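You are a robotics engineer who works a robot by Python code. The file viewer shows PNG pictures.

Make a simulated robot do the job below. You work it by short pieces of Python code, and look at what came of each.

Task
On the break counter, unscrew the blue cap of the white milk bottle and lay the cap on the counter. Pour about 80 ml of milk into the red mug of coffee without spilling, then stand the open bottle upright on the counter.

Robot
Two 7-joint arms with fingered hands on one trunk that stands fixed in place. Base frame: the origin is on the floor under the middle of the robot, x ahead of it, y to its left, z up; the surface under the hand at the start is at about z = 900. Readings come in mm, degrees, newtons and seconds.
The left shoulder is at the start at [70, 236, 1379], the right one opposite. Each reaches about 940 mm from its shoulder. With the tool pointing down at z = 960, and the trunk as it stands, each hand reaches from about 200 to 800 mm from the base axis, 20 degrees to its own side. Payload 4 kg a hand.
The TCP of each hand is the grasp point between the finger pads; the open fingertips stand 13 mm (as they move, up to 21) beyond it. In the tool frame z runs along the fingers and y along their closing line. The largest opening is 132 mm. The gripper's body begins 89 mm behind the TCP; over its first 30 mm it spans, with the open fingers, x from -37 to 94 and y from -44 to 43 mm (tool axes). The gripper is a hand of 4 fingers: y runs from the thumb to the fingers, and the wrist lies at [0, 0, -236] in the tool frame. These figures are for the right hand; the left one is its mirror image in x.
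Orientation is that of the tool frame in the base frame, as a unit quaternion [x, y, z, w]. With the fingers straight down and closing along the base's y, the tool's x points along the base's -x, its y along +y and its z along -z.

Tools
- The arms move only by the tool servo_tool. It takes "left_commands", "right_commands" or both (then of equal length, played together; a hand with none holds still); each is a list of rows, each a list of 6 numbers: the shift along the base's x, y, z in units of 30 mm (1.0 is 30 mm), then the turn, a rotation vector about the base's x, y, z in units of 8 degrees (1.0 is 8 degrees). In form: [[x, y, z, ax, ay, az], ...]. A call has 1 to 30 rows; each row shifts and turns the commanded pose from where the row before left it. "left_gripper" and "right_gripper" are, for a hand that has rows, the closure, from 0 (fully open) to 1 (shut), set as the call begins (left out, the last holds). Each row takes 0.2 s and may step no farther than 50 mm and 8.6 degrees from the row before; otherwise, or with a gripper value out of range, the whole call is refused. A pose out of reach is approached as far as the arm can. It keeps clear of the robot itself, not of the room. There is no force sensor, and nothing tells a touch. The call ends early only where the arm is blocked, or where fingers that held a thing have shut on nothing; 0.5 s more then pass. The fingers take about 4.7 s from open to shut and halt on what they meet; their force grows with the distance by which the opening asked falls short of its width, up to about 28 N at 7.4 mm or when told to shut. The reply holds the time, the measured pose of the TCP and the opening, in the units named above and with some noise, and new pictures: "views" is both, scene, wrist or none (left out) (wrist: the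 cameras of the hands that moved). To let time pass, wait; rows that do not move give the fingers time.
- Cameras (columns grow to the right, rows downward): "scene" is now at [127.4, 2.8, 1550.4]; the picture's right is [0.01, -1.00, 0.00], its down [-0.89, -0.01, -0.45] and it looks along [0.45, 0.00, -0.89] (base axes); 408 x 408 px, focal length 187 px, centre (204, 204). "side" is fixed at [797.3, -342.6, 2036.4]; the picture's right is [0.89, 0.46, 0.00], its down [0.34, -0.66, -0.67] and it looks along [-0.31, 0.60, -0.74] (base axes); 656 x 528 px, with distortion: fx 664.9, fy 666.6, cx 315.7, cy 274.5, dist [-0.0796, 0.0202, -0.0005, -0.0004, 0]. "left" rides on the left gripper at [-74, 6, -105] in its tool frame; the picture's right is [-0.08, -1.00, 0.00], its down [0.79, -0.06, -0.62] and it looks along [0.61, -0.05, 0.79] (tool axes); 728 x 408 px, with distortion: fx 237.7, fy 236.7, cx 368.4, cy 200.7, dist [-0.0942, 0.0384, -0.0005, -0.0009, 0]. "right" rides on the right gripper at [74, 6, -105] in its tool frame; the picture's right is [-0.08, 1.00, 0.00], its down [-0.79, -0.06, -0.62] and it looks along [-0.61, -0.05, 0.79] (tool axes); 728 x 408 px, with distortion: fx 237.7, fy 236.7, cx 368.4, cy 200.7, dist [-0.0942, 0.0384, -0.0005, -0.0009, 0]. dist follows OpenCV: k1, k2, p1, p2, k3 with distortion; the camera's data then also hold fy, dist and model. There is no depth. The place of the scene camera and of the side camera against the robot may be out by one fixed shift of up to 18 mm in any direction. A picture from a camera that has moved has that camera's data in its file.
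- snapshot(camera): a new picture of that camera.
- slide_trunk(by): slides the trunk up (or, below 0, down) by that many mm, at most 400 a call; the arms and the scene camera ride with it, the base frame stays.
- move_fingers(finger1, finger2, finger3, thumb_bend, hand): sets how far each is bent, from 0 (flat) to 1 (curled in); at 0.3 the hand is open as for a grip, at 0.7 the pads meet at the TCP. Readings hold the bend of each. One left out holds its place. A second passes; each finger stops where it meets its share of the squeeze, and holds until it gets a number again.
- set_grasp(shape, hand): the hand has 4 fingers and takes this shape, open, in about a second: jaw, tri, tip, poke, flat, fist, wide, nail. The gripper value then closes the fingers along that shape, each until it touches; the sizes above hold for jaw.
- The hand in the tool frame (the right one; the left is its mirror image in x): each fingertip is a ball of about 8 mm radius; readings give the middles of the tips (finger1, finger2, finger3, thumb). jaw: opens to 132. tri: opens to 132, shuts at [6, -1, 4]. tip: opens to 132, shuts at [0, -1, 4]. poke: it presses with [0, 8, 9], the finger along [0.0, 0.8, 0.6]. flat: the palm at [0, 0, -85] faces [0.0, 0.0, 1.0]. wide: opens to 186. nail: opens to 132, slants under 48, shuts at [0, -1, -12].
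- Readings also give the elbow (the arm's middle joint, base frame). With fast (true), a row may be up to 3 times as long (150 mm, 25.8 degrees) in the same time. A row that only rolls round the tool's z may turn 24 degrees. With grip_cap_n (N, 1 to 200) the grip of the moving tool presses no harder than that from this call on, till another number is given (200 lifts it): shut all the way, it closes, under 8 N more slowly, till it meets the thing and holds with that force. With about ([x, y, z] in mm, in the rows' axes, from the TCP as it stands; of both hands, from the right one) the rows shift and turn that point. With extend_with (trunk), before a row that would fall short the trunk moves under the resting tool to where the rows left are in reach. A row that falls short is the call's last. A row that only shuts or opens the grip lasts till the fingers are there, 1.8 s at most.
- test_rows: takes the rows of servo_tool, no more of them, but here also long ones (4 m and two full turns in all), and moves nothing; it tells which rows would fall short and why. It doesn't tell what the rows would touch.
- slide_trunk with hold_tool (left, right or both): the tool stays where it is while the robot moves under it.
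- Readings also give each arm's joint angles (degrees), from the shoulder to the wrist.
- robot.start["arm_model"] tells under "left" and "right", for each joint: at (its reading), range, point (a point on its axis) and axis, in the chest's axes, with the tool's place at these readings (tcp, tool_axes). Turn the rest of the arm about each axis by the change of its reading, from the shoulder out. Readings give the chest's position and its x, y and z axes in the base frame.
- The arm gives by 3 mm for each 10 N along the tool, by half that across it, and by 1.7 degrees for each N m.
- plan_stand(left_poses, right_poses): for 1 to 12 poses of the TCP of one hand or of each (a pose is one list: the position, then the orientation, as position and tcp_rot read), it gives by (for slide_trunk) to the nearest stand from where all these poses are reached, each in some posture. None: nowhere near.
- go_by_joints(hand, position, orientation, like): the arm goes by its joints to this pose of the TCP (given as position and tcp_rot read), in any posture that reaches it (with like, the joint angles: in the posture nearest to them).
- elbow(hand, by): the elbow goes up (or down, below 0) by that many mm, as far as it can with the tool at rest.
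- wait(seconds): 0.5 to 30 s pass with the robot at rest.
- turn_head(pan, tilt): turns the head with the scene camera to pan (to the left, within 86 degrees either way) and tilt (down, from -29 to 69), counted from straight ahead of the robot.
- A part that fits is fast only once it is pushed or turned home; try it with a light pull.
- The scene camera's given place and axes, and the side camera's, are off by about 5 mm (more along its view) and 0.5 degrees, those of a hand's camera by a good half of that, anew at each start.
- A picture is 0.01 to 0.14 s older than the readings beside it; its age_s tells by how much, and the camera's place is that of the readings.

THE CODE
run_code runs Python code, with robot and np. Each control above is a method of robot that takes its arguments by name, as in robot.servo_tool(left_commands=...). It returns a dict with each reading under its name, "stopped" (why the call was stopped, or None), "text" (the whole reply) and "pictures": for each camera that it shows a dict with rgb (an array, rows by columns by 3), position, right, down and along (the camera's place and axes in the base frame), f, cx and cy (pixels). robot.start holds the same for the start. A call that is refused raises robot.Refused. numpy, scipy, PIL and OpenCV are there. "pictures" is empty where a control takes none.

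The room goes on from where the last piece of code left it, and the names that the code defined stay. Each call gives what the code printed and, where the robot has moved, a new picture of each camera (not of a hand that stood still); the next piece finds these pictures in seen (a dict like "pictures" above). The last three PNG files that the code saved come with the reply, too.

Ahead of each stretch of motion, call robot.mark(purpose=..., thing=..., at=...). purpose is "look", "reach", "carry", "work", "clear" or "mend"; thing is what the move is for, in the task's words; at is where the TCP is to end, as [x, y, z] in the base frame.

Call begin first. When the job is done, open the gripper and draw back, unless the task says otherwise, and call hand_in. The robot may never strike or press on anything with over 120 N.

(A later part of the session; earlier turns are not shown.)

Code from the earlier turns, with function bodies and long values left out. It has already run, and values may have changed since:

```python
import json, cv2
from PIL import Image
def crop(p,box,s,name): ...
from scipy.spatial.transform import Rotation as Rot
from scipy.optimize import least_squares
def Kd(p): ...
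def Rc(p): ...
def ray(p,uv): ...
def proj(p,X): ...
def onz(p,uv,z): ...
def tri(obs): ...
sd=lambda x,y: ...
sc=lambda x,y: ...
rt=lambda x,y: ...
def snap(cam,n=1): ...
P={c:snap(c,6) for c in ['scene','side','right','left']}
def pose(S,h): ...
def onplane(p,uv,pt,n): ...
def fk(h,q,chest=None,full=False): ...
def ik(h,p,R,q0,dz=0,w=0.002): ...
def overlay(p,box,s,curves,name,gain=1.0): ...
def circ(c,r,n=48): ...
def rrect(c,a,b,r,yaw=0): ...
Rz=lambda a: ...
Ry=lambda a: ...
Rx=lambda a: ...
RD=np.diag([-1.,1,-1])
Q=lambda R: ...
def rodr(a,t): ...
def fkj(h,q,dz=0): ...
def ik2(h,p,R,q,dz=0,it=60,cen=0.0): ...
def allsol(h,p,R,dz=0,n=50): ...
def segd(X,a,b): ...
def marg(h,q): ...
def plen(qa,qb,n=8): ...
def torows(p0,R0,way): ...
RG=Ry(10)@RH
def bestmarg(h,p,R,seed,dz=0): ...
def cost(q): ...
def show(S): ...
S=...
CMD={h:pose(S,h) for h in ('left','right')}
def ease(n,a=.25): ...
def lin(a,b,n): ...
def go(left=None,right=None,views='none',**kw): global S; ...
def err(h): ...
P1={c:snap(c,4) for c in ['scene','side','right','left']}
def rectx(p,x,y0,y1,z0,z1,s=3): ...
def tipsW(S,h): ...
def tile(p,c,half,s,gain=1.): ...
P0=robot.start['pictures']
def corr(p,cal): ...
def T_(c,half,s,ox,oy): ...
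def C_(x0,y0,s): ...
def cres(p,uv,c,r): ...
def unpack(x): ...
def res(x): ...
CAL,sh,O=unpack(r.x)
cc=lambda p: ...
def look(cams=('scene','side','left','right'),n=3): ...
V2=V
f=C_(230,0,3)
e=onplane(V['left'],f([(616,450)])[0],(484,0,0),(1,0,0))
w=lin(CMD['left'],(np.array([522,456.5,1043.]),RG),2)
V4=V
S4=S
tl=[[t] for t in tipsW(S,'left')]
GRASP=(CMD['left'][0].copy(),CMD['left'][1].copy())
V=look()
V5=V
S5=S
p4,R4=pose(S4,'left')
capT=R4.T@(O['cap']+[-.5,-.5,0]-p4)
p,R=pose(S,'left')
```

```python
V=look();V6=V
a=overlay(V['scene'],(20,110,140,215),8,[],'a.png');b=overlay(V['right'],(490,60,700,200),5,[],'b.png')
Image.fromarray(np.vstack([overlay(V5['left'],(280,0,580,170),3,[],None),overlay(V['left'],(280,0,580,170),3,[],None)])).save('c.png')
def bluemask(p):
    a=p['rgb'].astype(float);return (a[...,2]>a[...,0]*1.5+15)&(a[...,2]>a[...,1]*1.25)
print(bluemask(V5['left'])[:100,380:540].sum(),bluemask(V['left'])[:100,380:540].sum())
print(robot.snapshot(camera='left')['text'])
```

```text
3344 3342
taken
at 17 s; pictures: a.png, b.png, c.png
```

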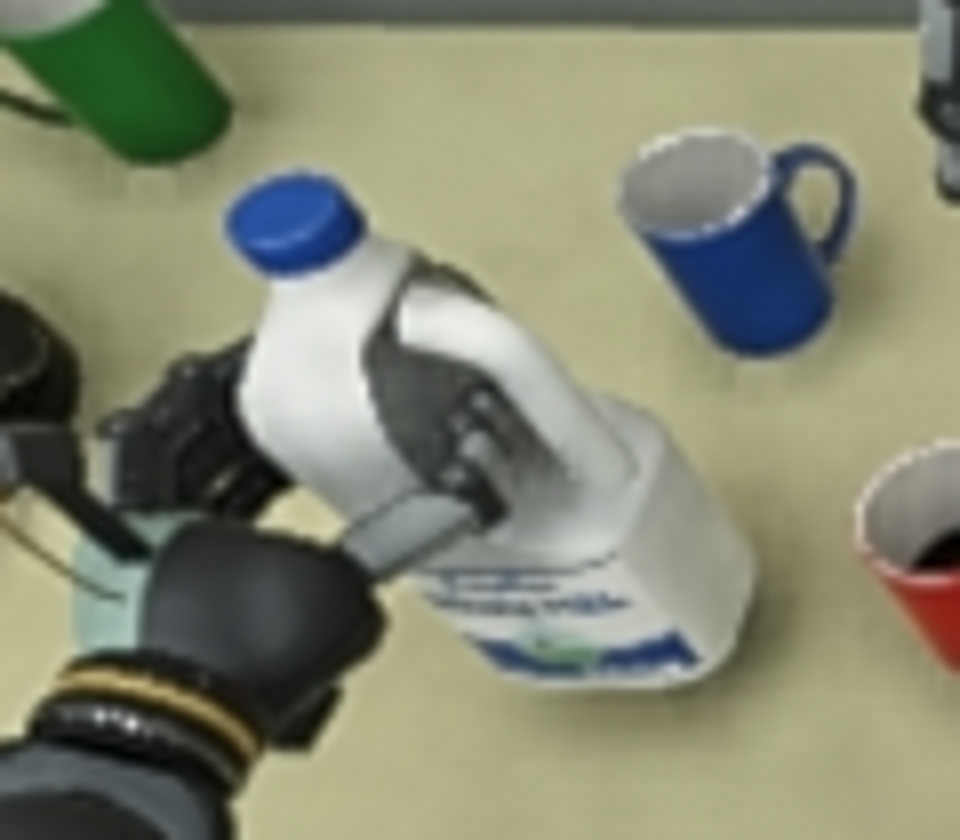

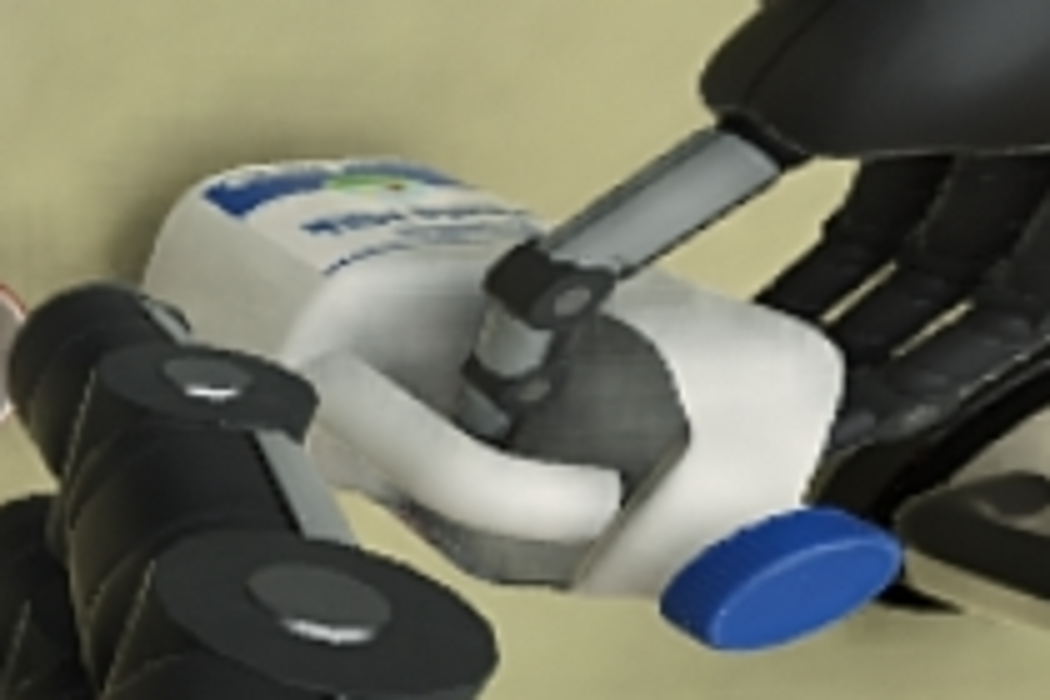

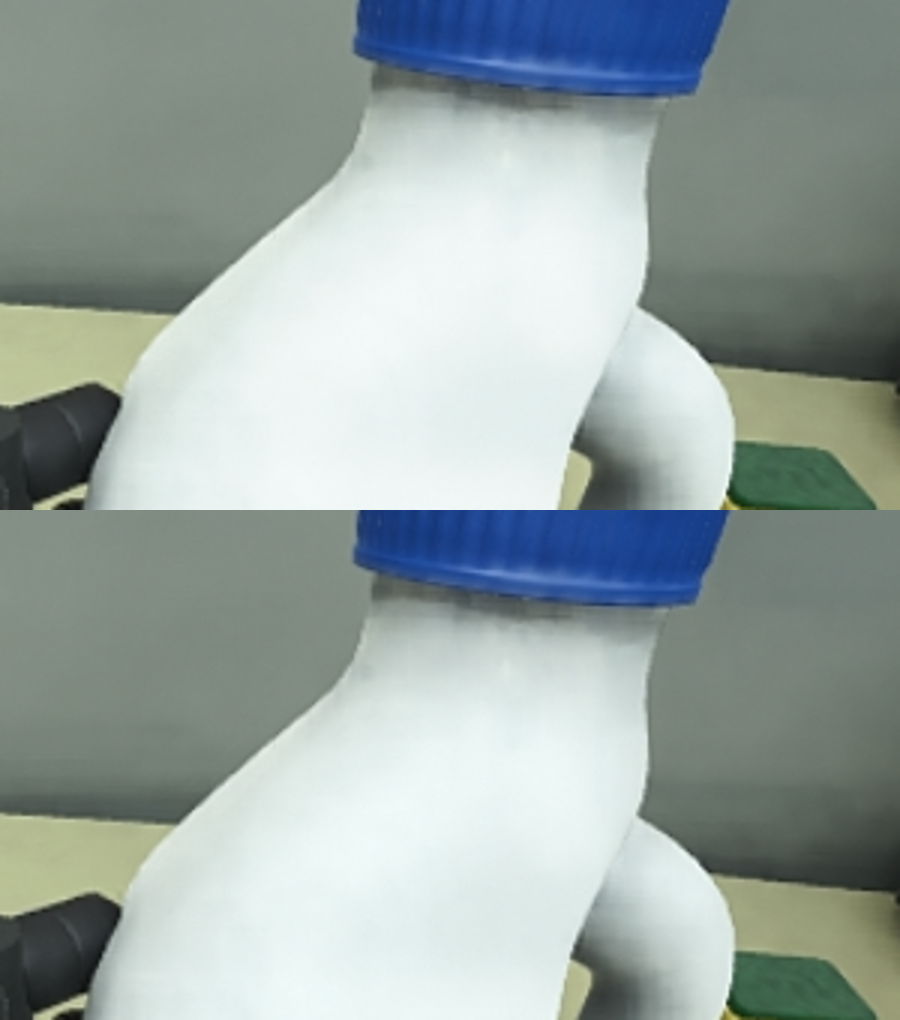

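```python
s8=C_(20,110,8);r5=C_(490,60,5);d6=C_(290,230,6)
ccp=lambda t:(cc(t[0]),t[1])
A={'cap':tri([ccp(sd(431,141)),ccp(sc(184,205)),ccp(rt(821,381))]),
 'barn':tri([ccp(sc(399,545)),ccp(rt(521,109)),(cc(P1['left']),C_(250,0,3)([(325,682)])[0]),(V2['left'],C_(230,0,3)([(457,773)])[0])]),
 'hb':tri([ccp(sd(362,482)),ccp(sc(472,405))]),
 'lab':tri([ccp(sc(528,555)),ccp(rt(372,118))]),'lab2':tri([ccp(sc(513,533)),ccp(rt(397,133))])}
B={'cap':tri([(V['side'],d6([(551,209)])[0]),(V['scene'],s8([(284,212)])[0]),(V['right'],r5([(806,592)])[0])]),
 'barn':tri([(V['scene'],s8([(541,644)])[0]),(V['right'],r5([(399,187)])[0]),(V['left'],(385,329))]),
 'hb':tri([(V['side'],d6([(425,621)])[0]),(V['scene'],s8([(634,474)])[0])]),
 'lab':tri([(V['scene'],s8([(700,662)])[0]),(V['right'],r5([(203,195)])[0])]),'lab2':tri([(V['scene'],s8([(680,632)])[0]),(V['right'],r5([(240,218)])[0])])}
for k in A:print(k,A[k],B[k],B[k][0]-A[k][0])
a=np.array([A[k][0] for k in A]);b=np.array([B[k][0] for k in A])
Rj,_=Rot.align_vectors(b-b.mean(0),a-a.mean(0));print(np.degrees(Rj.as_rotvec()))
mv=lambda X:Rj.apply(np.array(X)-a.mean(0))+b.mean(0)
print(mv([[528,431,900],[528,421,1043],[528,487,1043],[568,482,900]]))
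print('table',tri([(cc(P['side']),(281,470)),(cc(P['scene']),(177,195)),(cc(P['right']),(402,105)),(cc(P0['left']),(578,33))]))
```

```text
cap (array([ 528.42,  429.04, 1146.09]), array([0.51, 1.15, 1.2 ])) (array([ 536.4 ,  433.12, 1168.06]), array([0.39, 0.6 , 0.24])) [ 7.98  4.08 21.97]
barn (array([483.85, 437.2 , 939.82]), array([1.14, 1.42, 2.21, 0.75])) (array([477.46, 436.1 , 966.93]), array([0.84, 0.83, 1.36])) [-6.39 -1.1  27.11]
hb (array([ 532.42,  378.84, 1002.35]), array([0.39, 0.39])) (array([ 528.64,  377.09, 1027.55]), array([0.19, 0.19])) [-3.78 -1.76 25.2 ]
lab (array([492.12, 377.92, 915.51]), array([1.12, 1.12])) (array([485.42, 378.11, 938.28]), array([0.87, 0.87])) [-6.7   0.18 22.77]
lab2 (array([492.72, 376.82, 939.92]), array([0.3, 0.3])) (array([486.66, 376.86, 965.01]), array([0.63, 0.63])) [-6.06  0.04 25.09]
[-1.11  3.53 -0.93]
[[ 519.97  429.24  922.64]
 [ 528.65  421.93 1065.54]
 [ 529.68  487.91 1064.24]
 [ 560.69  479.55  919.18]]
table (array([497.34, 116.62, 901.89]), array([0.5 , 1.27, 3.48, 4.94]))
at 17 s; pictures: none, as the robot has not moved
```

```python
S=robot.wait(seconds=2);show(S);print(err('left'))
V=look(('left',));print(bluemask(V['left'])[:100,380:540].sum())
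```

```text
left [522.4, 457.0, 1076.1] [0.003, 0.767, -0.002, 0.642] w 61.3 q [-20.3, 10.7, 40.5, 119.6, -39.3, -12.8, 119.1] tips [[-22.8, 32.8, 4.5], [0.3, 35.9, 4.6], [22.8, 37.6, 6.4], [-0.5, -44.9, 2.8]]
right [408.8, 44.9, 1329.7] [-0.001, 1.0, -0.001, -0.001] w 131.8 q [134.8, 5.9, -94.5, 97.7, -83.8, 44.1, 92.6] tips [[22.9, 74.1, 4.7], [0.5, 74.0, 5.6], [-23.6, 74.2, 4.9], [-0.1, -74.7, 4.1]]
t 19.4 stopped None chest [3.7, 2.5, 1378.8]
(array([ 0.4,  0.5, -1.9]), array([ 0.05,  0.14, -0.41]))
3278
at 19 s; pictures: scene, side
```

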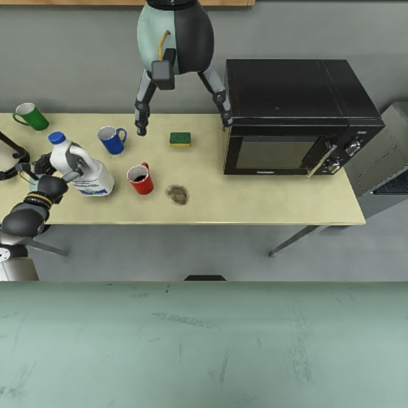

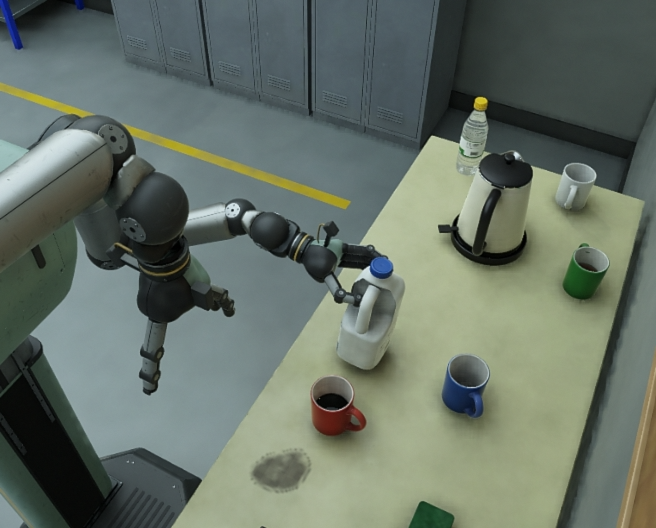

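```python
def shift(pa,pb,box):
    x0,y0,x1,y1=box;g=lambda p:cv2.cvtColor(np.asarray(p['rgb'],np.float32),cv2.COLOR_RGB2GRAY)
    a,b=g(pa),g(pb);W=np.array([[1,0,x0],[0,1,y0]],np.float32)
    try: c,W=cv2.findTransformECC(a[y0:y1,x0:x1].copy(),b,W,cv2.MOTION_TRANSLATION,(3,100,1e-5),None,5)
    except cv2.error: return None
    return np.round(np.r_[W[:,2]-[x0,y0],c],2)
def slip(pa,pb): print('label',shift(pa,pb,(335,290,455,335)),'neck',shift(pa,pb,(385,3,520,60)))
V7=V;slip(V6['left'],V7['left'])
RG2=Rx(1.1)@Ry(-3.5)@RG
go(left=lin(CMD['left'],(CMD['left'][0]+[0,0,30],RG2),4));show(S);print(err('left'))
V=look();slip(V7['left'],V['left']);V8=V
```

```text
label [0.01 0.37 0.99] neck [-0.21 -0.46  1.  ]
left [522.7, 458.1, 1108.4] [0.005, 0.746, 0.001, 0.666] w 61.2 q [-20.0, 10.7, 41.9, 122.0, -39.2, -11.5, 120.4] tips [[-22.8, 32.8, 4.5], [0.3, 35.9, 4.6], [23.0, 37.3, 4.8], [-0.5, -44.9, 2.8]]
right [408.9, 44.8, 1329.6] [-0.001, 1.0, -0.001, -0.001] w 131.8 q [134.8, 5.9, -94.5, 97.7, -83.8, 44.1, 92.6] tips [[22.9, 74.1, 4.7], [0.5, 74.0, 5.6], [-23.6, 74.2, 4.9], [-0.1, -74.7, 4.1]]
t 20.7 stopped None chest [3.8, 2.5, 1378.8]
(array([0.7, 1.6, 0.4]), array([-0.63, -0.01, -0.35]))
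label [-0.12  1.08  0.96] neck [-0.6  -0.38  1.  ]
at 21 s; pictures: scene, left, side
```

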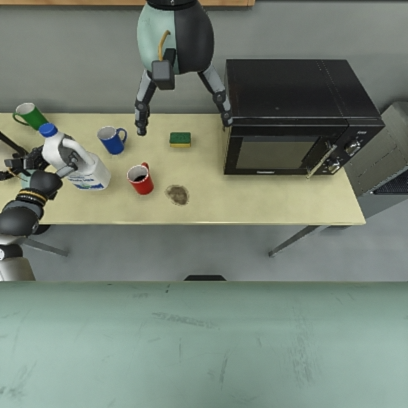

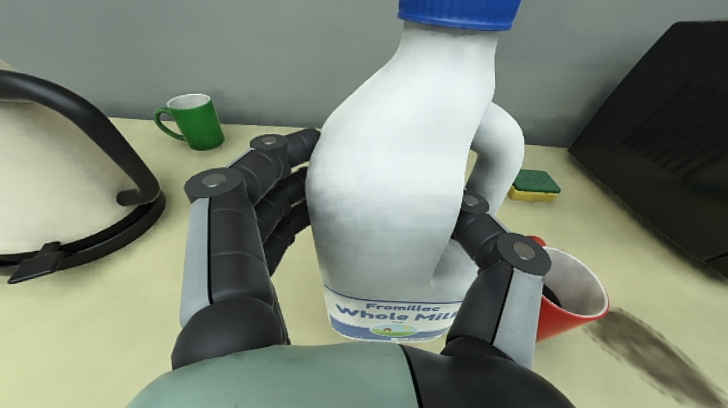

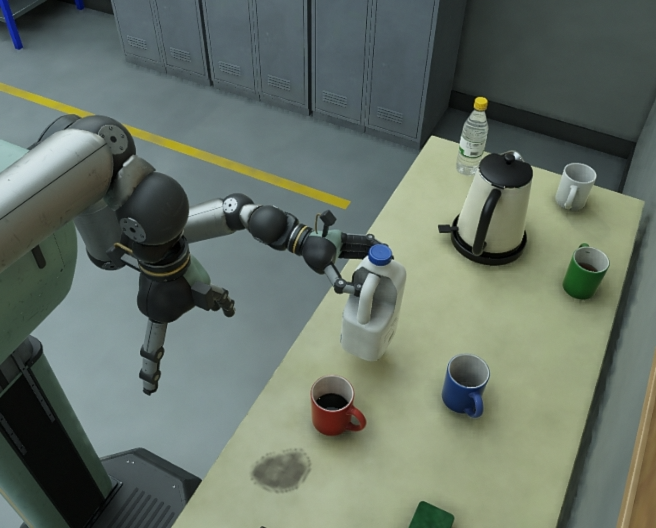

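```python
p5,R5=pose(S5,'left')
JT=(R5.T@(mv([528.4,430,900])-p5),R5.T@Rj.as_matrix())   # bottle base frame in left tool frame
def tcp_for(base,Rw): R=Rw@JT[1].T;return np.array(base,float)-R@JT[0],R
def jug_of(pr): return pr[0]+pr[1]@JT[0],pr[1]@JT[1]
b0,Rb0=jug_of(CMD['left']);print(b0,np.degrees(Rot.from_matrix(Rb0).as_rotvec()))
from scipy.interpolate import CubicSpline,PchipInterpolator
def curve(pts,n,a=.25):
    pts=np.array(pts,float);d=np.r_[0,np.cumsum(np.linalg.norm(np.diff(pts[:,:3],axis=0),axis=1))]
    return PchipInterpolator(d/d[-1],pts)(ease(n,a))
UB=np.array([505,15,900.]);UY=-42
N=30
cvs=curve([list(b0)+[0],[526,415,1000,.03],[524,365,1028,.15],[515,240,1030,.5],[508,130,1022,.8],[505,45,975,.97],[505,17,935,1],[505,15,912,1]],N,.2)
rv=Rot.from_matrix(Rz(UY)@Rb0.T).as_rotvec()
wl=[tcp_for(c[:3],Rot.from_rotvec(rv*c[3]).as_matrix()@Rb0) for c in cvs]
R0Y=-70
e=ease(N);ez=np.r_[np.zeros(19),ease(11,.4)]
pr0=CMD['right'][0]
wr=[(np.r_[pr0[:2]+(UB[:2]-pr0[:2])*e[i],pr0[2]+(1225-pr0[2])*ez[i]],Rz(R0Y*e[i])@RD) for i in range(N)]
qa=np.array(S['left_joint angles']);qb=np.array(S['right_joint angles'])
for i in range(N):
    qa,e1,pa=ik2('left',*wl[i],qa);qb,e2,pb=ik2('right',*wr[i],qb)
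    if i%3==2:print(cvs[i],np.round(qa),round(e1,1),np.round(pa[3]),'|',np.round(wr[i][0]),np.round(qb),round(e2,1))
print(robot.test_rows(left_commands=torows(*CMD['left'],wl),right_commands=torows(*CMD['right'],wr))['text'])
L=tcp_for(UB,Rz(UY));wr2=[(UB+[0,0,243],Rz(R0Y+a)@RD) for a in (0,80,160,240,320)]
print(robot.test_rows(left_commands=torows(*CMD['left'],wl[1::2]+[L]*5),right_commands=torows(*CMD['right'],wr[1::2]+wr2))['text'])
```

```text
[529.65 430.42 954.06] [-0.13  0.06 -0.64]
[528.22 427.69 971.7    0.  ] [-20.  12.  42. 124. -40. -14. 122.] 0.0 [ -20.  326. 1056.] | [ 412.   44. 1329.] [135.   5. -96.  97. -83.  44.  94.] 0.0
[ 525.39  405.23 1010.13    0.05] [-19.  14.  43. 130. -43. -17. 129.] 0.0 [ -17.  341. 1059.] | [ 419.   41. 1329.] [135.   5. -97.  96. -83.  44.  98.] 0.0
[ 522.82  344.38 1028.68    0.2 ] [-19.  15.  39. 135. -46. -19. 133.] 0.0 [ -14.  345. 1060.] | [ 431.   38. 1329.] [135.   5. -99.  94. -83.  45. 104.] 0.0
[ 518.    280.21 1029.83    0.39] [-18.  15.  34. 138. -48. -18. 133.] 0.0 [ -10.  342. 1058.] | [ 444.   34. 1329.] [ 135.    5. -100.   92.  -83.   45.  111.] 0.0
[ 513.32  215.67 1029.55    0.57] [-17.  15.  27. 139. -50. -19. 132.] 0.0 [   2.  338. 1054.] | [ 457.   30. 1329.] [ 135.    5. -102.   90.  -83.   45.  118.] 0.0
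[ 509.09  151.45 1024.68    0.75] [-14.  14.  20. 138. -51. -20. 130.] 0.0 [  18.  328. 1048.] | [ 470.   26. 1329.] [ 135.    4. -104.   87.  -83.   45.  124.] 0.0
[ 506.27   91.06 1008.28    0.89] [-12.  10.  11. 136. -51. -22. 124.] 0.0 [  28.  303. 1040.] | [ 483.   22. 1322.] [ 134.    4. -105.   86.  -83.   45.  132.] 0.0
[505.    39.32 969.59   0.98] [-13.   5.   4. 129. -48. -21. 112.] 0.0 [  21.  268. 1036.] | [ 495.   18. 1285.] [ 129.    5. -105.   87.  -81.   40.  142.] 0.0
[505.    16.08 928.29   1.  ] [-15.   2.   1. 123. -45. -18. 103.] 0.0 [  10.  249. 1037.] | [ 502.   16. 1241.] [ 124.    6. -106.   89.  -79.   34.  150.] 0.0
[505.  15. 912.   1.] [-16.   2.   1. 121. -44. -16. 101.] 0.0 [   6.  247. 1037.] | [ 505.   15. 1225.] [ 123.    6. -106.   90.  -78.   33.  152.] 0.0
every row is in reach
left fingertips at the last pose, as now bent (base frame): [[543.0, 59.0, 1088.0], [544.0, 63.0, 1066.0], [543.0, 66.0, 1043.0], [489.0, 4.0, 1064.0]]
right fingertips at the last pose, as now bent (base frame): [[566.0, 61.0, 1221.0], [574.0, 39.0, 1221.0], [581.0, 18.0, 1221.0], [433.0, -11.0, 1222.0]]
every row is in reach
left fingertips at the last pose, as now bent (base frame): [[544.0, 59.0, 1076.0], [544.0, 63.0, 1053.0], [543.0, 66.0, 1031.0], [489.0, 4.0, 1052.0]]
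right fingertips at the last pose, as now bent (base frame): [[581.0, 10.0, 1139.0], [573.0, -12.0, 1139.0], [565.0, -33.0, 1139.0], [433.0, 40.0, 1140.0]]
at 21 s; pictures: scene, side
```

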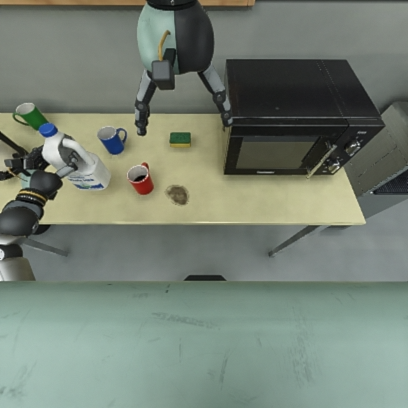

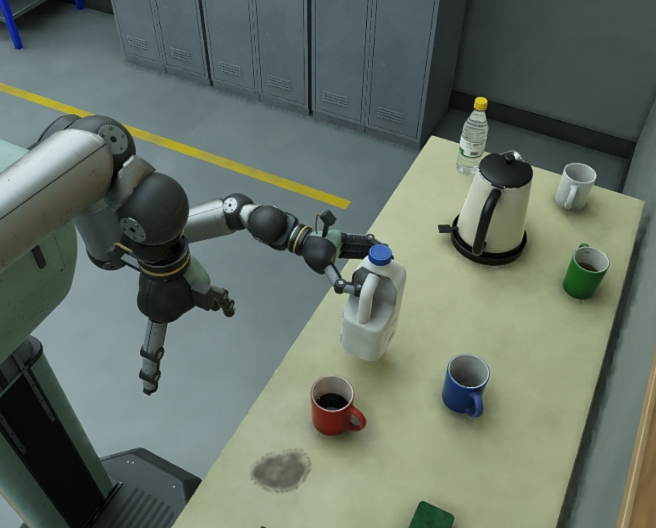

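```python
robot.mark(purpose='carry',thing='white milk bottle',at=[float(v) for v in L[0]])
go(left=wl,right=wr,right_gripper=0.52);show(S);print(err('left'),err('right'))
V=look();slip(V8['left'],V['left']);V9=V;S9=S
b,Rb=jug_of(pose(S,'left'));print(b,np.degrees(Rot.from_matrix(Rb@Rz(UY).T).as_rotvec()))
JW=[rrect([0,1,z],45,56,22) for z in (8,100,172)]+[circ([0,-1,246],20),circ([0,-1,232],20.5)]
jw=lambda b,Rb:[b+c@Rb.T for c in JW]
_=overlay(V['scene'],(140,90,260,220),7,jw(b,Rb),'a.png');_=overlay(V['right'],(250,60,550,330),3,jw(b,Rb),'b.png');_=overlay(V['side'],(170,350,350,528),5,jw(b,Rb),'c.png',1.2)
```

```text
left [515.8, 38.5, 1066.1] [0.269, 0.694, -0.233, 0.625] w 61.5 q [-16.1, 2.2, 0.9, 121.5, -43.9, -15.8, 101.5] tips [[-23.4, 32.4, 5.2], [0.3, 35.9, 4.6], [23.0, 36.6, 4.6], [-0.5, -44.9, 2.8]]
right [503.5, 13.0, 1225.3] [0.574, 0.819, 0.001, 0.0] w 63.1 q [129.4, 5.3, -114.1, 93.3, -67.8, 37.8, 157.2] tips [[23.2, 41.1, 4.8], [-0.1, 40.1, 5.5], [-23.4, 39.9, 4.8], [-0.2, -40.3, 3.5]]
t 27.7 stopped None chest [4.9, 0.2, 1378.9]
(array([-0.35, -0.97,  0.11]), array([-0.48,  0.2 , -0.35])) (array([-1.5, -2. ,  0.3]), array([ 0.09, -0.07, -0.05]))
label [0.33 2.03 0.87] neck [ 2.54 -1.79  0.82]
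[503.96  12.8  912.36] [-0.48  0.2  -0.35]
at 28 s; pictures: scene, right, left, side, a.png, b.png, c.png
```

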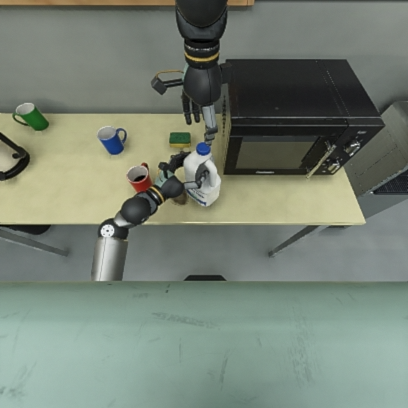

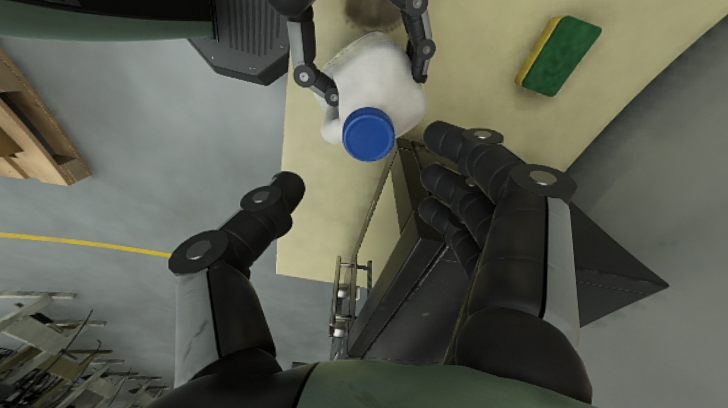

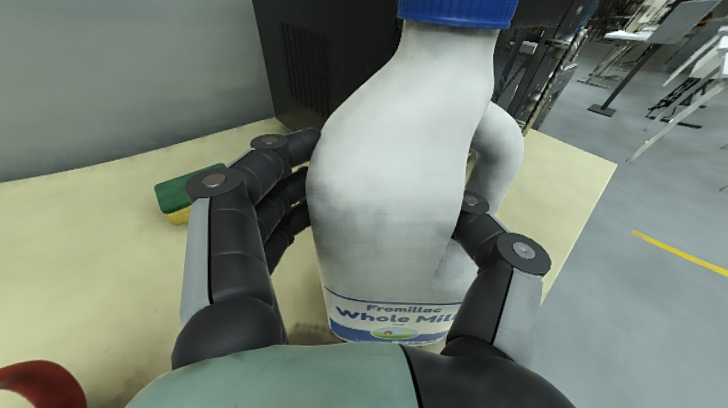

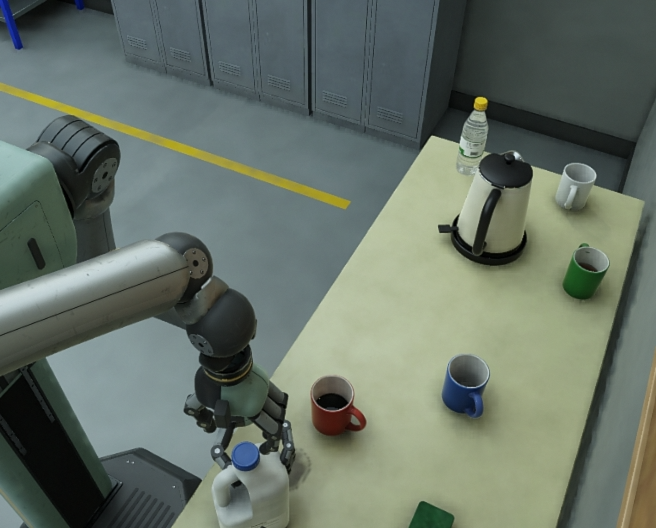

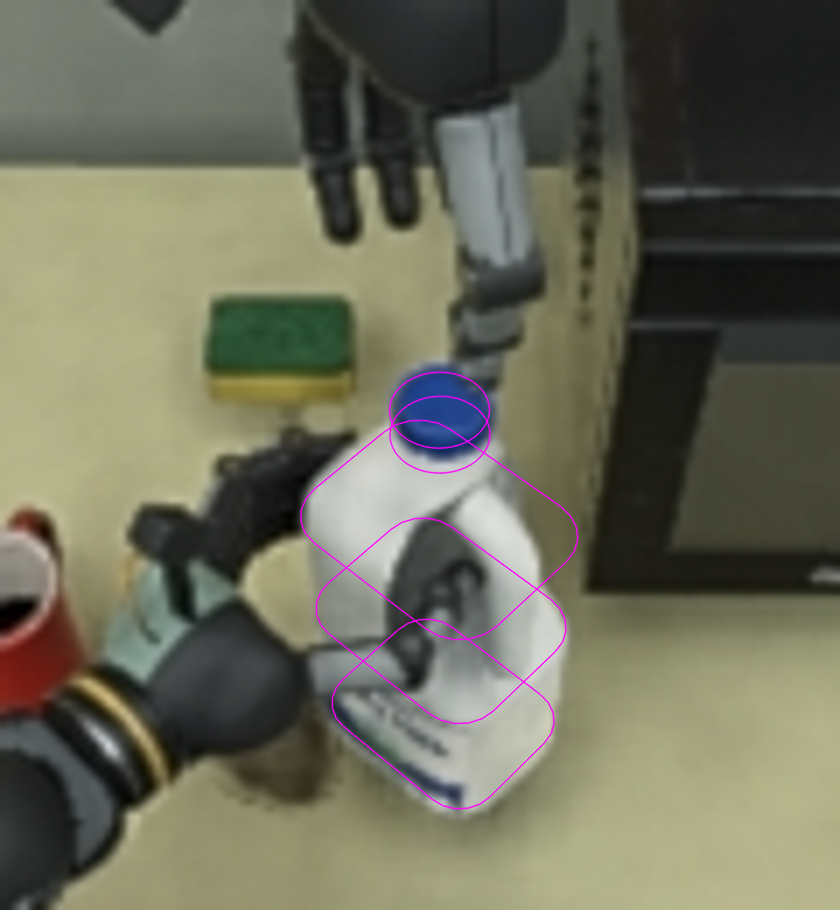

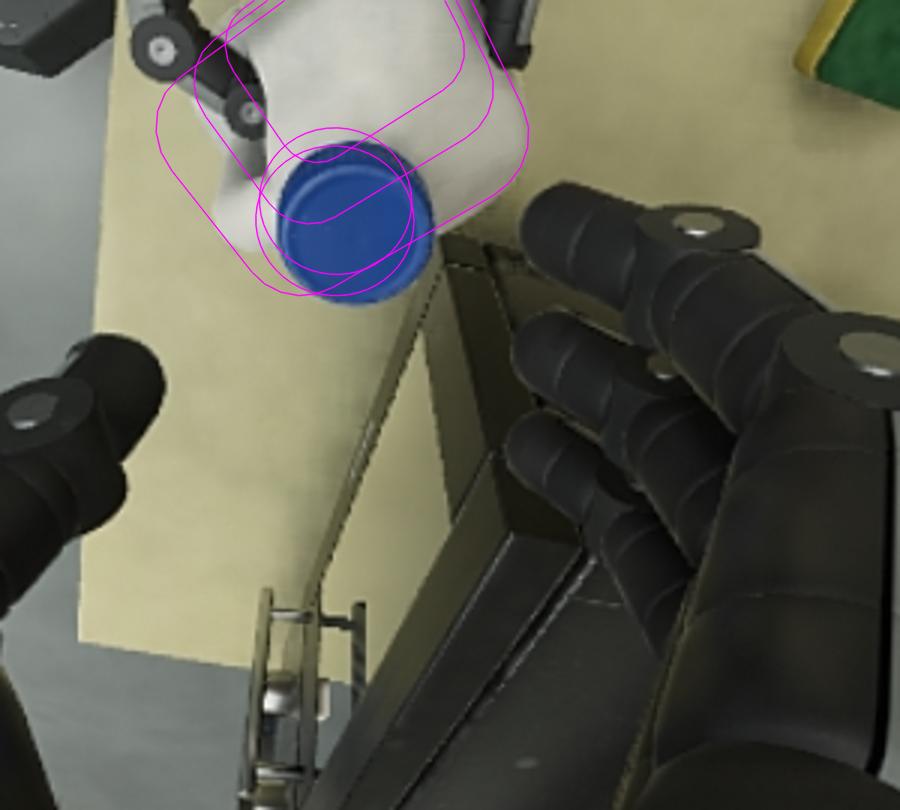

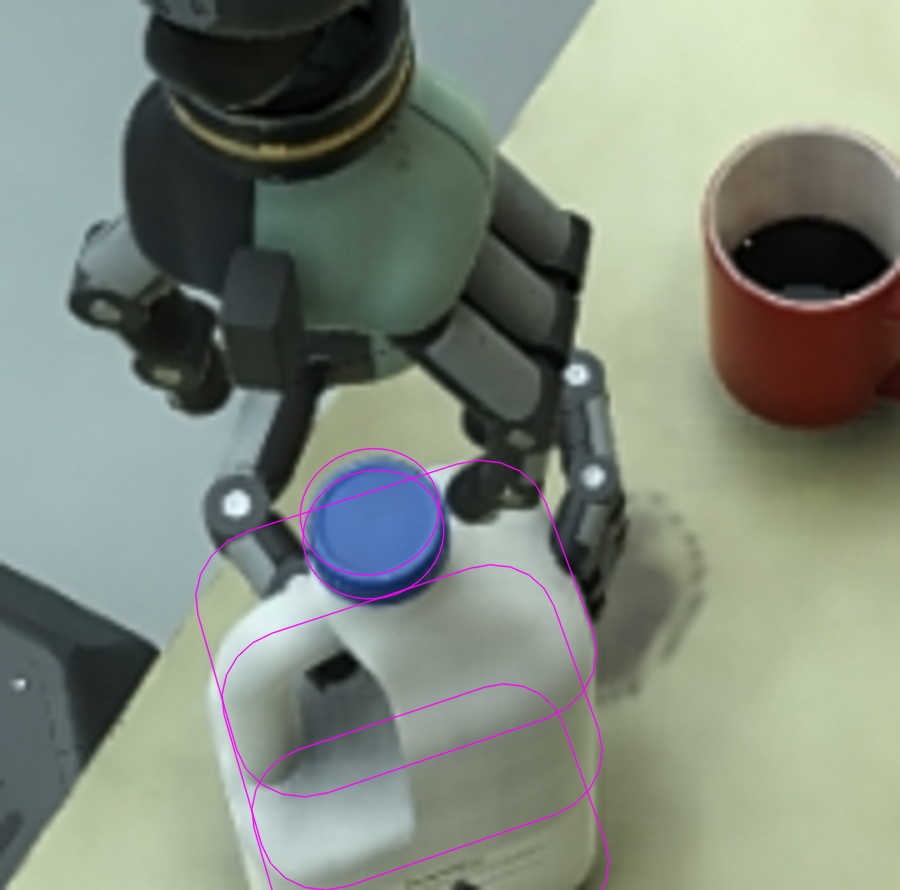

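```python
L=tcp_for(UB+[0,0,-0.5],Rz(UY))
go(left=lin(CMD['left'],L,6),right=lin(CMD['right'],(np.array([508,13.5,1178.]),Rz(R0Y)@RD),6));show(S);print(err('left'),err('right'))
V=look();slip(V9['left'],V['left']);V10=V;S10=S
def capcontour(p,c,rad=45):
    u=proj(p,c)[0];s=4;x0,y0=max(0,int(u[0]-rad)),max(0,int(u[1]-rad))
    a=cv2.resize(p['rgb'][y0:int(u[1]+rad),x0:int(u[0]+rad)].astype(np.float32),None,fx=s,fy=s,interpolation=cv2.INTER_CUBIC)
    b=(a[...,2]-a[...,0])/(a[...,2]+a[...,0]+20)
    m=(b>0.17).astype(np.uint8);cs,_=cv2.findContours(m,cv2.RETR_EXTERNAL,cv2.CHAIN_APPROX_NONE)
    cn=max(cs,key=cv2.contourArea)[:,0].astype(float);return (cn+.5)/s-.5+[x0,y0]
def capfit(views,c,axis=None):
    cs=[capcontour(p,c) for p in views];cs=[k[::max(1,len(k)//40)] for k in cs]
    def f(x):
        r=[]
        for p,k in zip(views,cs):
            h=cv2.convexHull(proj(p,np.vstack([circ(x[:3],x[3]-.5,60),circ(x[:3]-[0,0,x[4]],x[3],60)])).astype(np.float32))
            r+=[cv2.pointPolygonTest(h,(float(u),float(v)),True) for u,v in k]
        return np.r_[r,(x[3]-20)*1,(x[4]-14)*1]
    r=least_squares(f,np.r_[c,20,14],loss='soft_l1',f_scale=.5,diff_step=1e-4,x_scale=1);return r.x,np.sqrt(np.mean(r.fun**2))
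c=UB+[2,-2,246]
for vs in (['right'],['right','side'],['scene','side'],['right','side','scene']):print(vs,capfit([V[k] for k in vs],c))
print('two right', capfit([cc(P['right']),cc(P['side']),cc(P['scene'])],O['cap']))
x,_=capfit([V[k] for k in ('right','side','scene')],c);cv=[circ(x[:3],x[3]),circ(x[:3]-[0,0,x[4]],x[3])]+[[t] for t in tipsW(S,'right')]
_=overlay(V['scene'],(160,100,250,190),9,cv,'a.png');_=overlay(V['right'],(250,80,520,280),4,cv,'b.png');_=overlay(V['side'],(180,390,310,500),7,cv,'c.png',1.2)
```

```text
left [515.0, 40.4, 1054.0] [0.269, 0.694, -0.233, 0.626] w 61.5 q [-16.6, 2.2, 1.0, 119.6, -43.5, -13.9, 99.9] tips [[-23.4, 32.4, 5.2], [0.3, 35.9, 4.6], [23.0, 36.6, 4.6], [-0.5, -44.9, 2.8]]
right [507.9, 11.8, 1176.7] [0.574, 0.819, 0.001, 0.0] w 63.1 q [124.1, 5.2, -115.3, 94.3, -65.7, 32.1, 158.4] tips [[23.2, 41.1, 4.8], [-0.1, 40.1, 5.5], [-23.4, 39.9, 4.8], [-0.2, -40.3, 3.5]]
t 29.3 stopped None chest [2.5, 1.0, 1379.5]
(array([-1.15,  0.93,  0.51]), array([-0.51,  0.12, -0.33])) (array([-0.1, -1.7, -1.3]), array([ 0.09, -0.07, -0.05]))
label [ 0.2  -0.47  0.98] neck [ 0.36 -0.74  1.  ]
['right'] (array([ 506.33,   12.74, 1146.44,   20.34,   13.25]), np.float64(0.5205991229514764))
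['right', 'side'] (array([ 506.06,   13.63, 1148.1 ,   20.05,   12.81]), np.float64(0.4620931234463976))
['scene', 'side'] (array([ 505.91,   13.48, 1147.48,   19.74,   11.03]), np.float64(1.372339058948507))
['right', 'side', 'scene'] (array([ 506.07,   13.65, 1147.8 ,   20.12,   11.84]), np.float64(1.212443885654829))
two right (array([ 529.06,  429.17, 1147.01,   19.43,   13.53]), np.float64(0.4083337677819036))
at 29 s; pictures: scene, right, left, side, a.png, b.png, c.png
```

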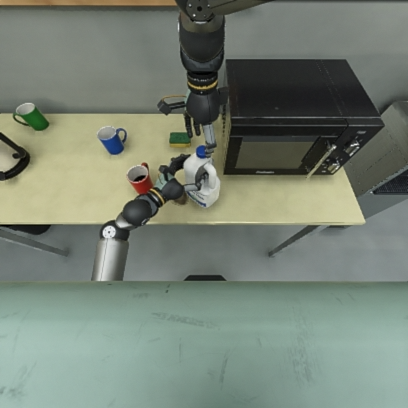

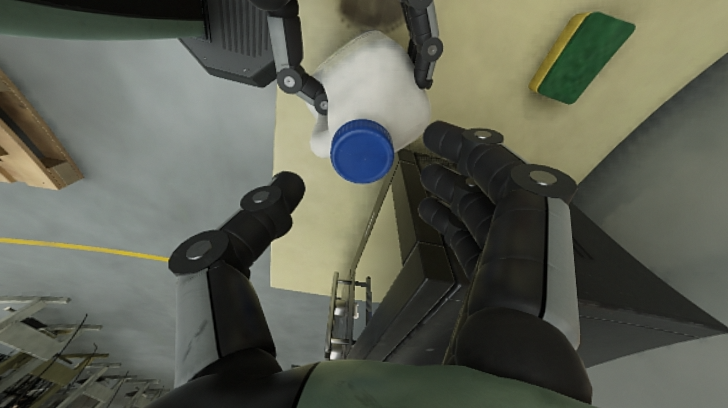

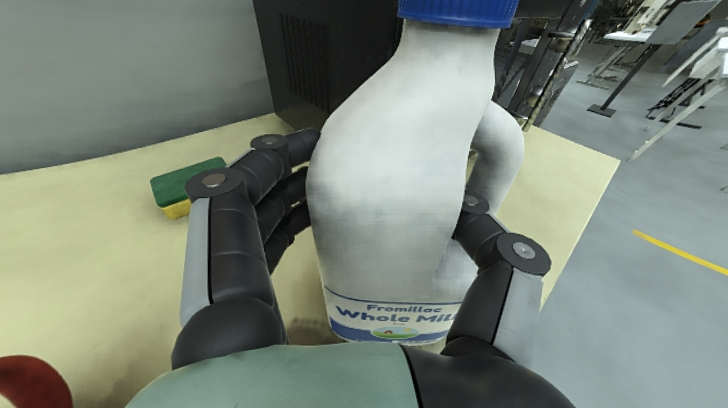

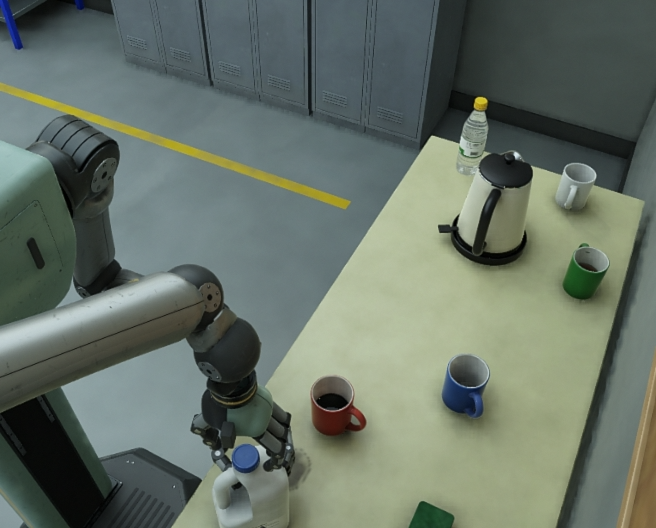

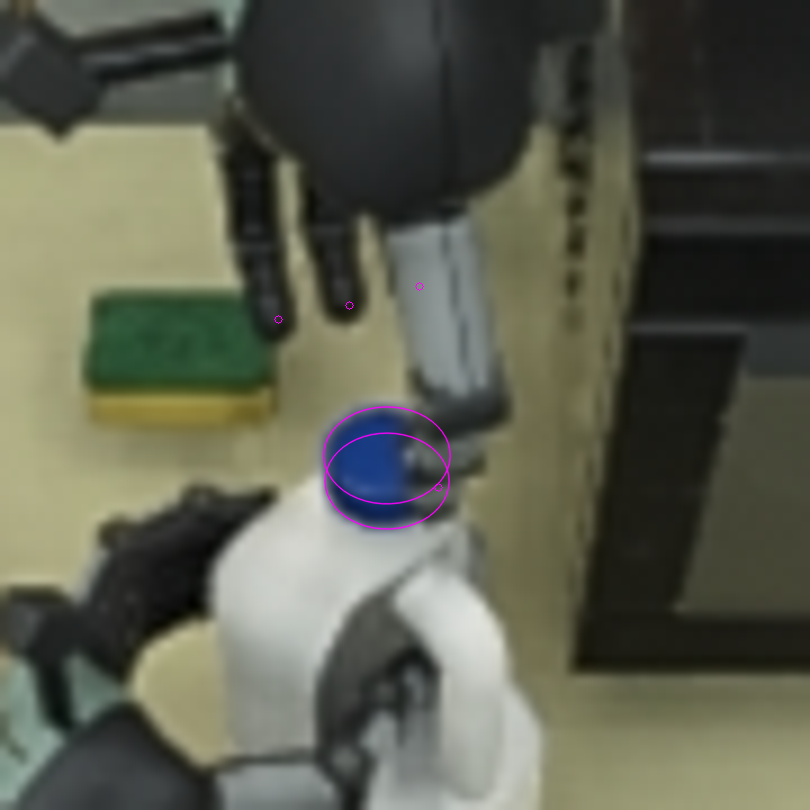

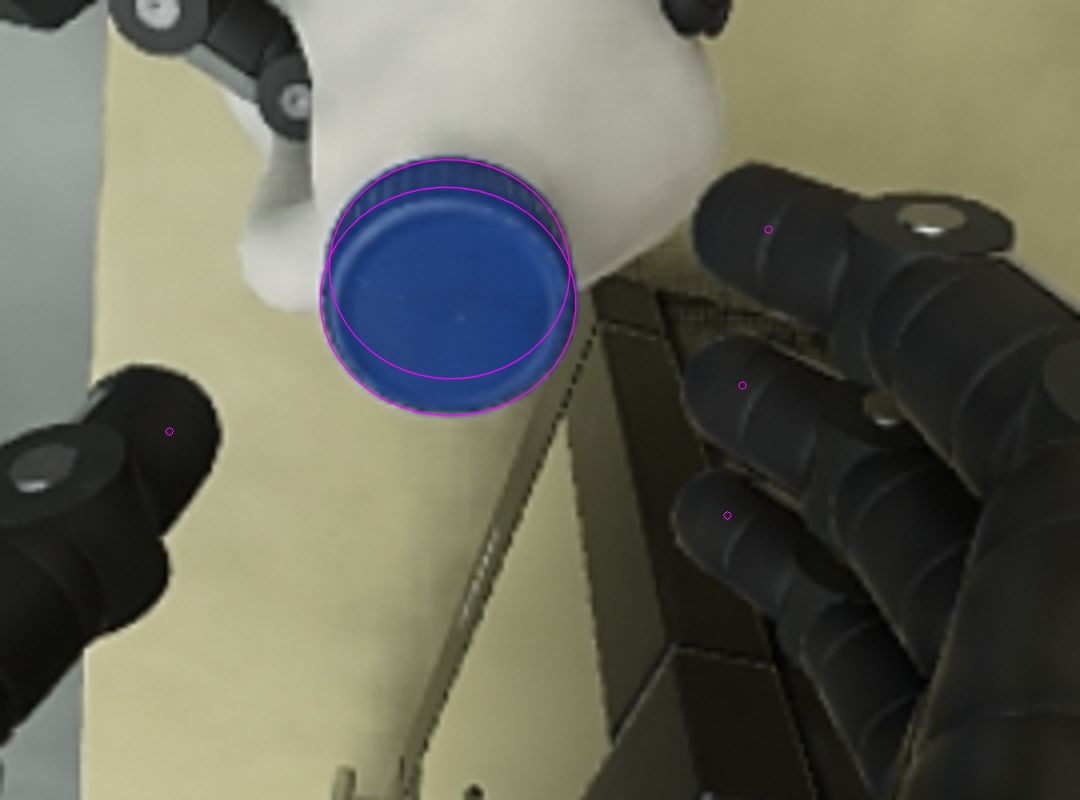

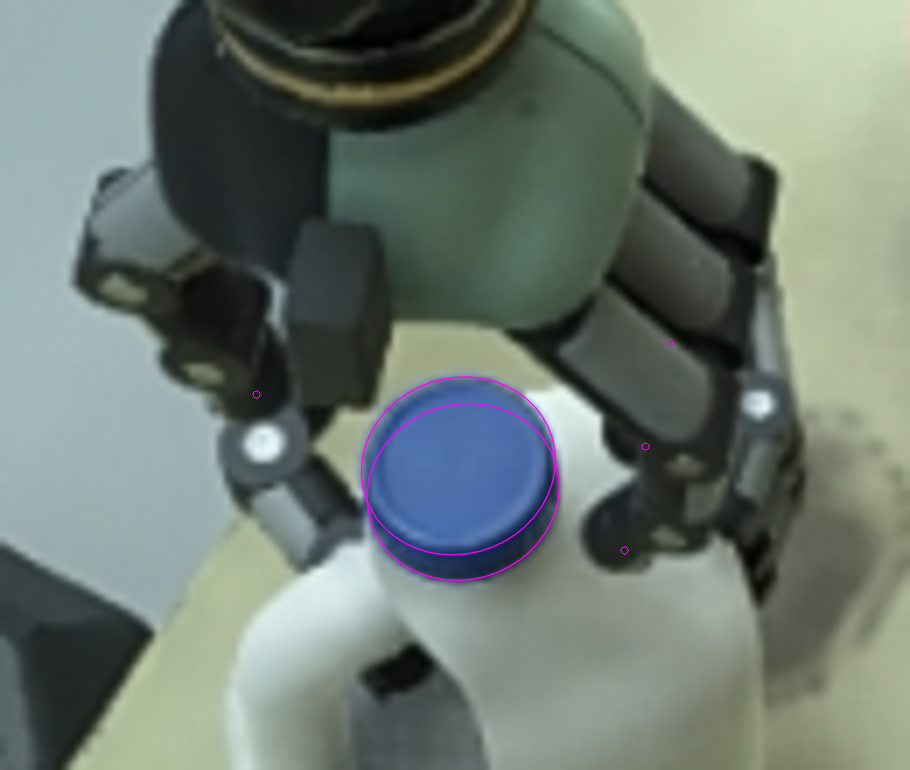

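```python
CAP=np.array([506.2,13.4,1147.5])
robot.mark(purpose='reach',thing='blue cap',at=[506.3,14.3,1144.3])
go(right=lin(CMD['right'],(np.array([506.3,14.3,1144.3]),Rz(R0Y)@RD),5),right_gripper=0.58);print(err('right'),S['right_position'],S['right_width'])
if np.linalg.norm(np.array(S['right_position'])-[506.2,13.4,1144])<2.6:
    go(right=[CMD['right']]*8,right_gripper=1.0)
show(S);print(err('left'),err('right'))
V=look();slip(V10['left'],V['left']);V11=V;S11=S
cv=[circ(CAP,20)]+[[t] for t in tipsW(S,'right')];print(tipsW(S,'right'))
_=overlay(V['left'],(330,0,600,120),4,cv,'a.png');_=overlay(V['right'],(250,80,520,280),4,cv,'b.png');_=overlay(V['side'],(180,390,310,500),7,cv,'c.png',1.2)
```

```text
(array([-0.7, -0.2,  1.3]), array([ 0.09, -0.07, -0.05])) [505.6, 14.1, 1145.6] 55.9
left [513.7, 40.7, 1054.7] [0.269, 0.693, -0.232, 0.628] w 61.9 q [-16.7, 2.2, 1.0, 119.7, -43.5, -13.9, 99.7] tips [[-23.4, 32.4, 5.2], [0.0, 35.4, 4.8], [23.0, 36.6, 4.6], [-0.5, -44.9, 2.8]]
right [506.0, 14.3, 1145.7] [0.575, 0.818, 0.001, 0.001] w 24.3 q [121.2, 4.9, -116.8, 95.6, -63.3, 28.3, 160.3] tips [[23.0, 9.7, 5.4], [0.3, 26.5, 4.7], [-23.9, 10.7, 6.2], [-0.6, -27.0, 3.0]]
t 34.9 stopped None chest [2.3, 1.1, 1379.8]
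(array([-2.45,  1.23,  1.21]), array([-0.52, -0.15, -0.23])) (array([-0.3,  0. ,  1.4]), array([ 0.03, -0.16, -0.21]))
label [ 0.14 -0.65  0.99] neck [1.21 1.18 0.93]
[[ 507.35   39.23 1140.32]
 [ 530.85   23.56 1141.07]
 [ 524.18   -4.56 1139.54]
 [ 480.81    4.6  1142.63]]
at 35 s; pictures: scene, right, side, a.png, b.png, c.png
```

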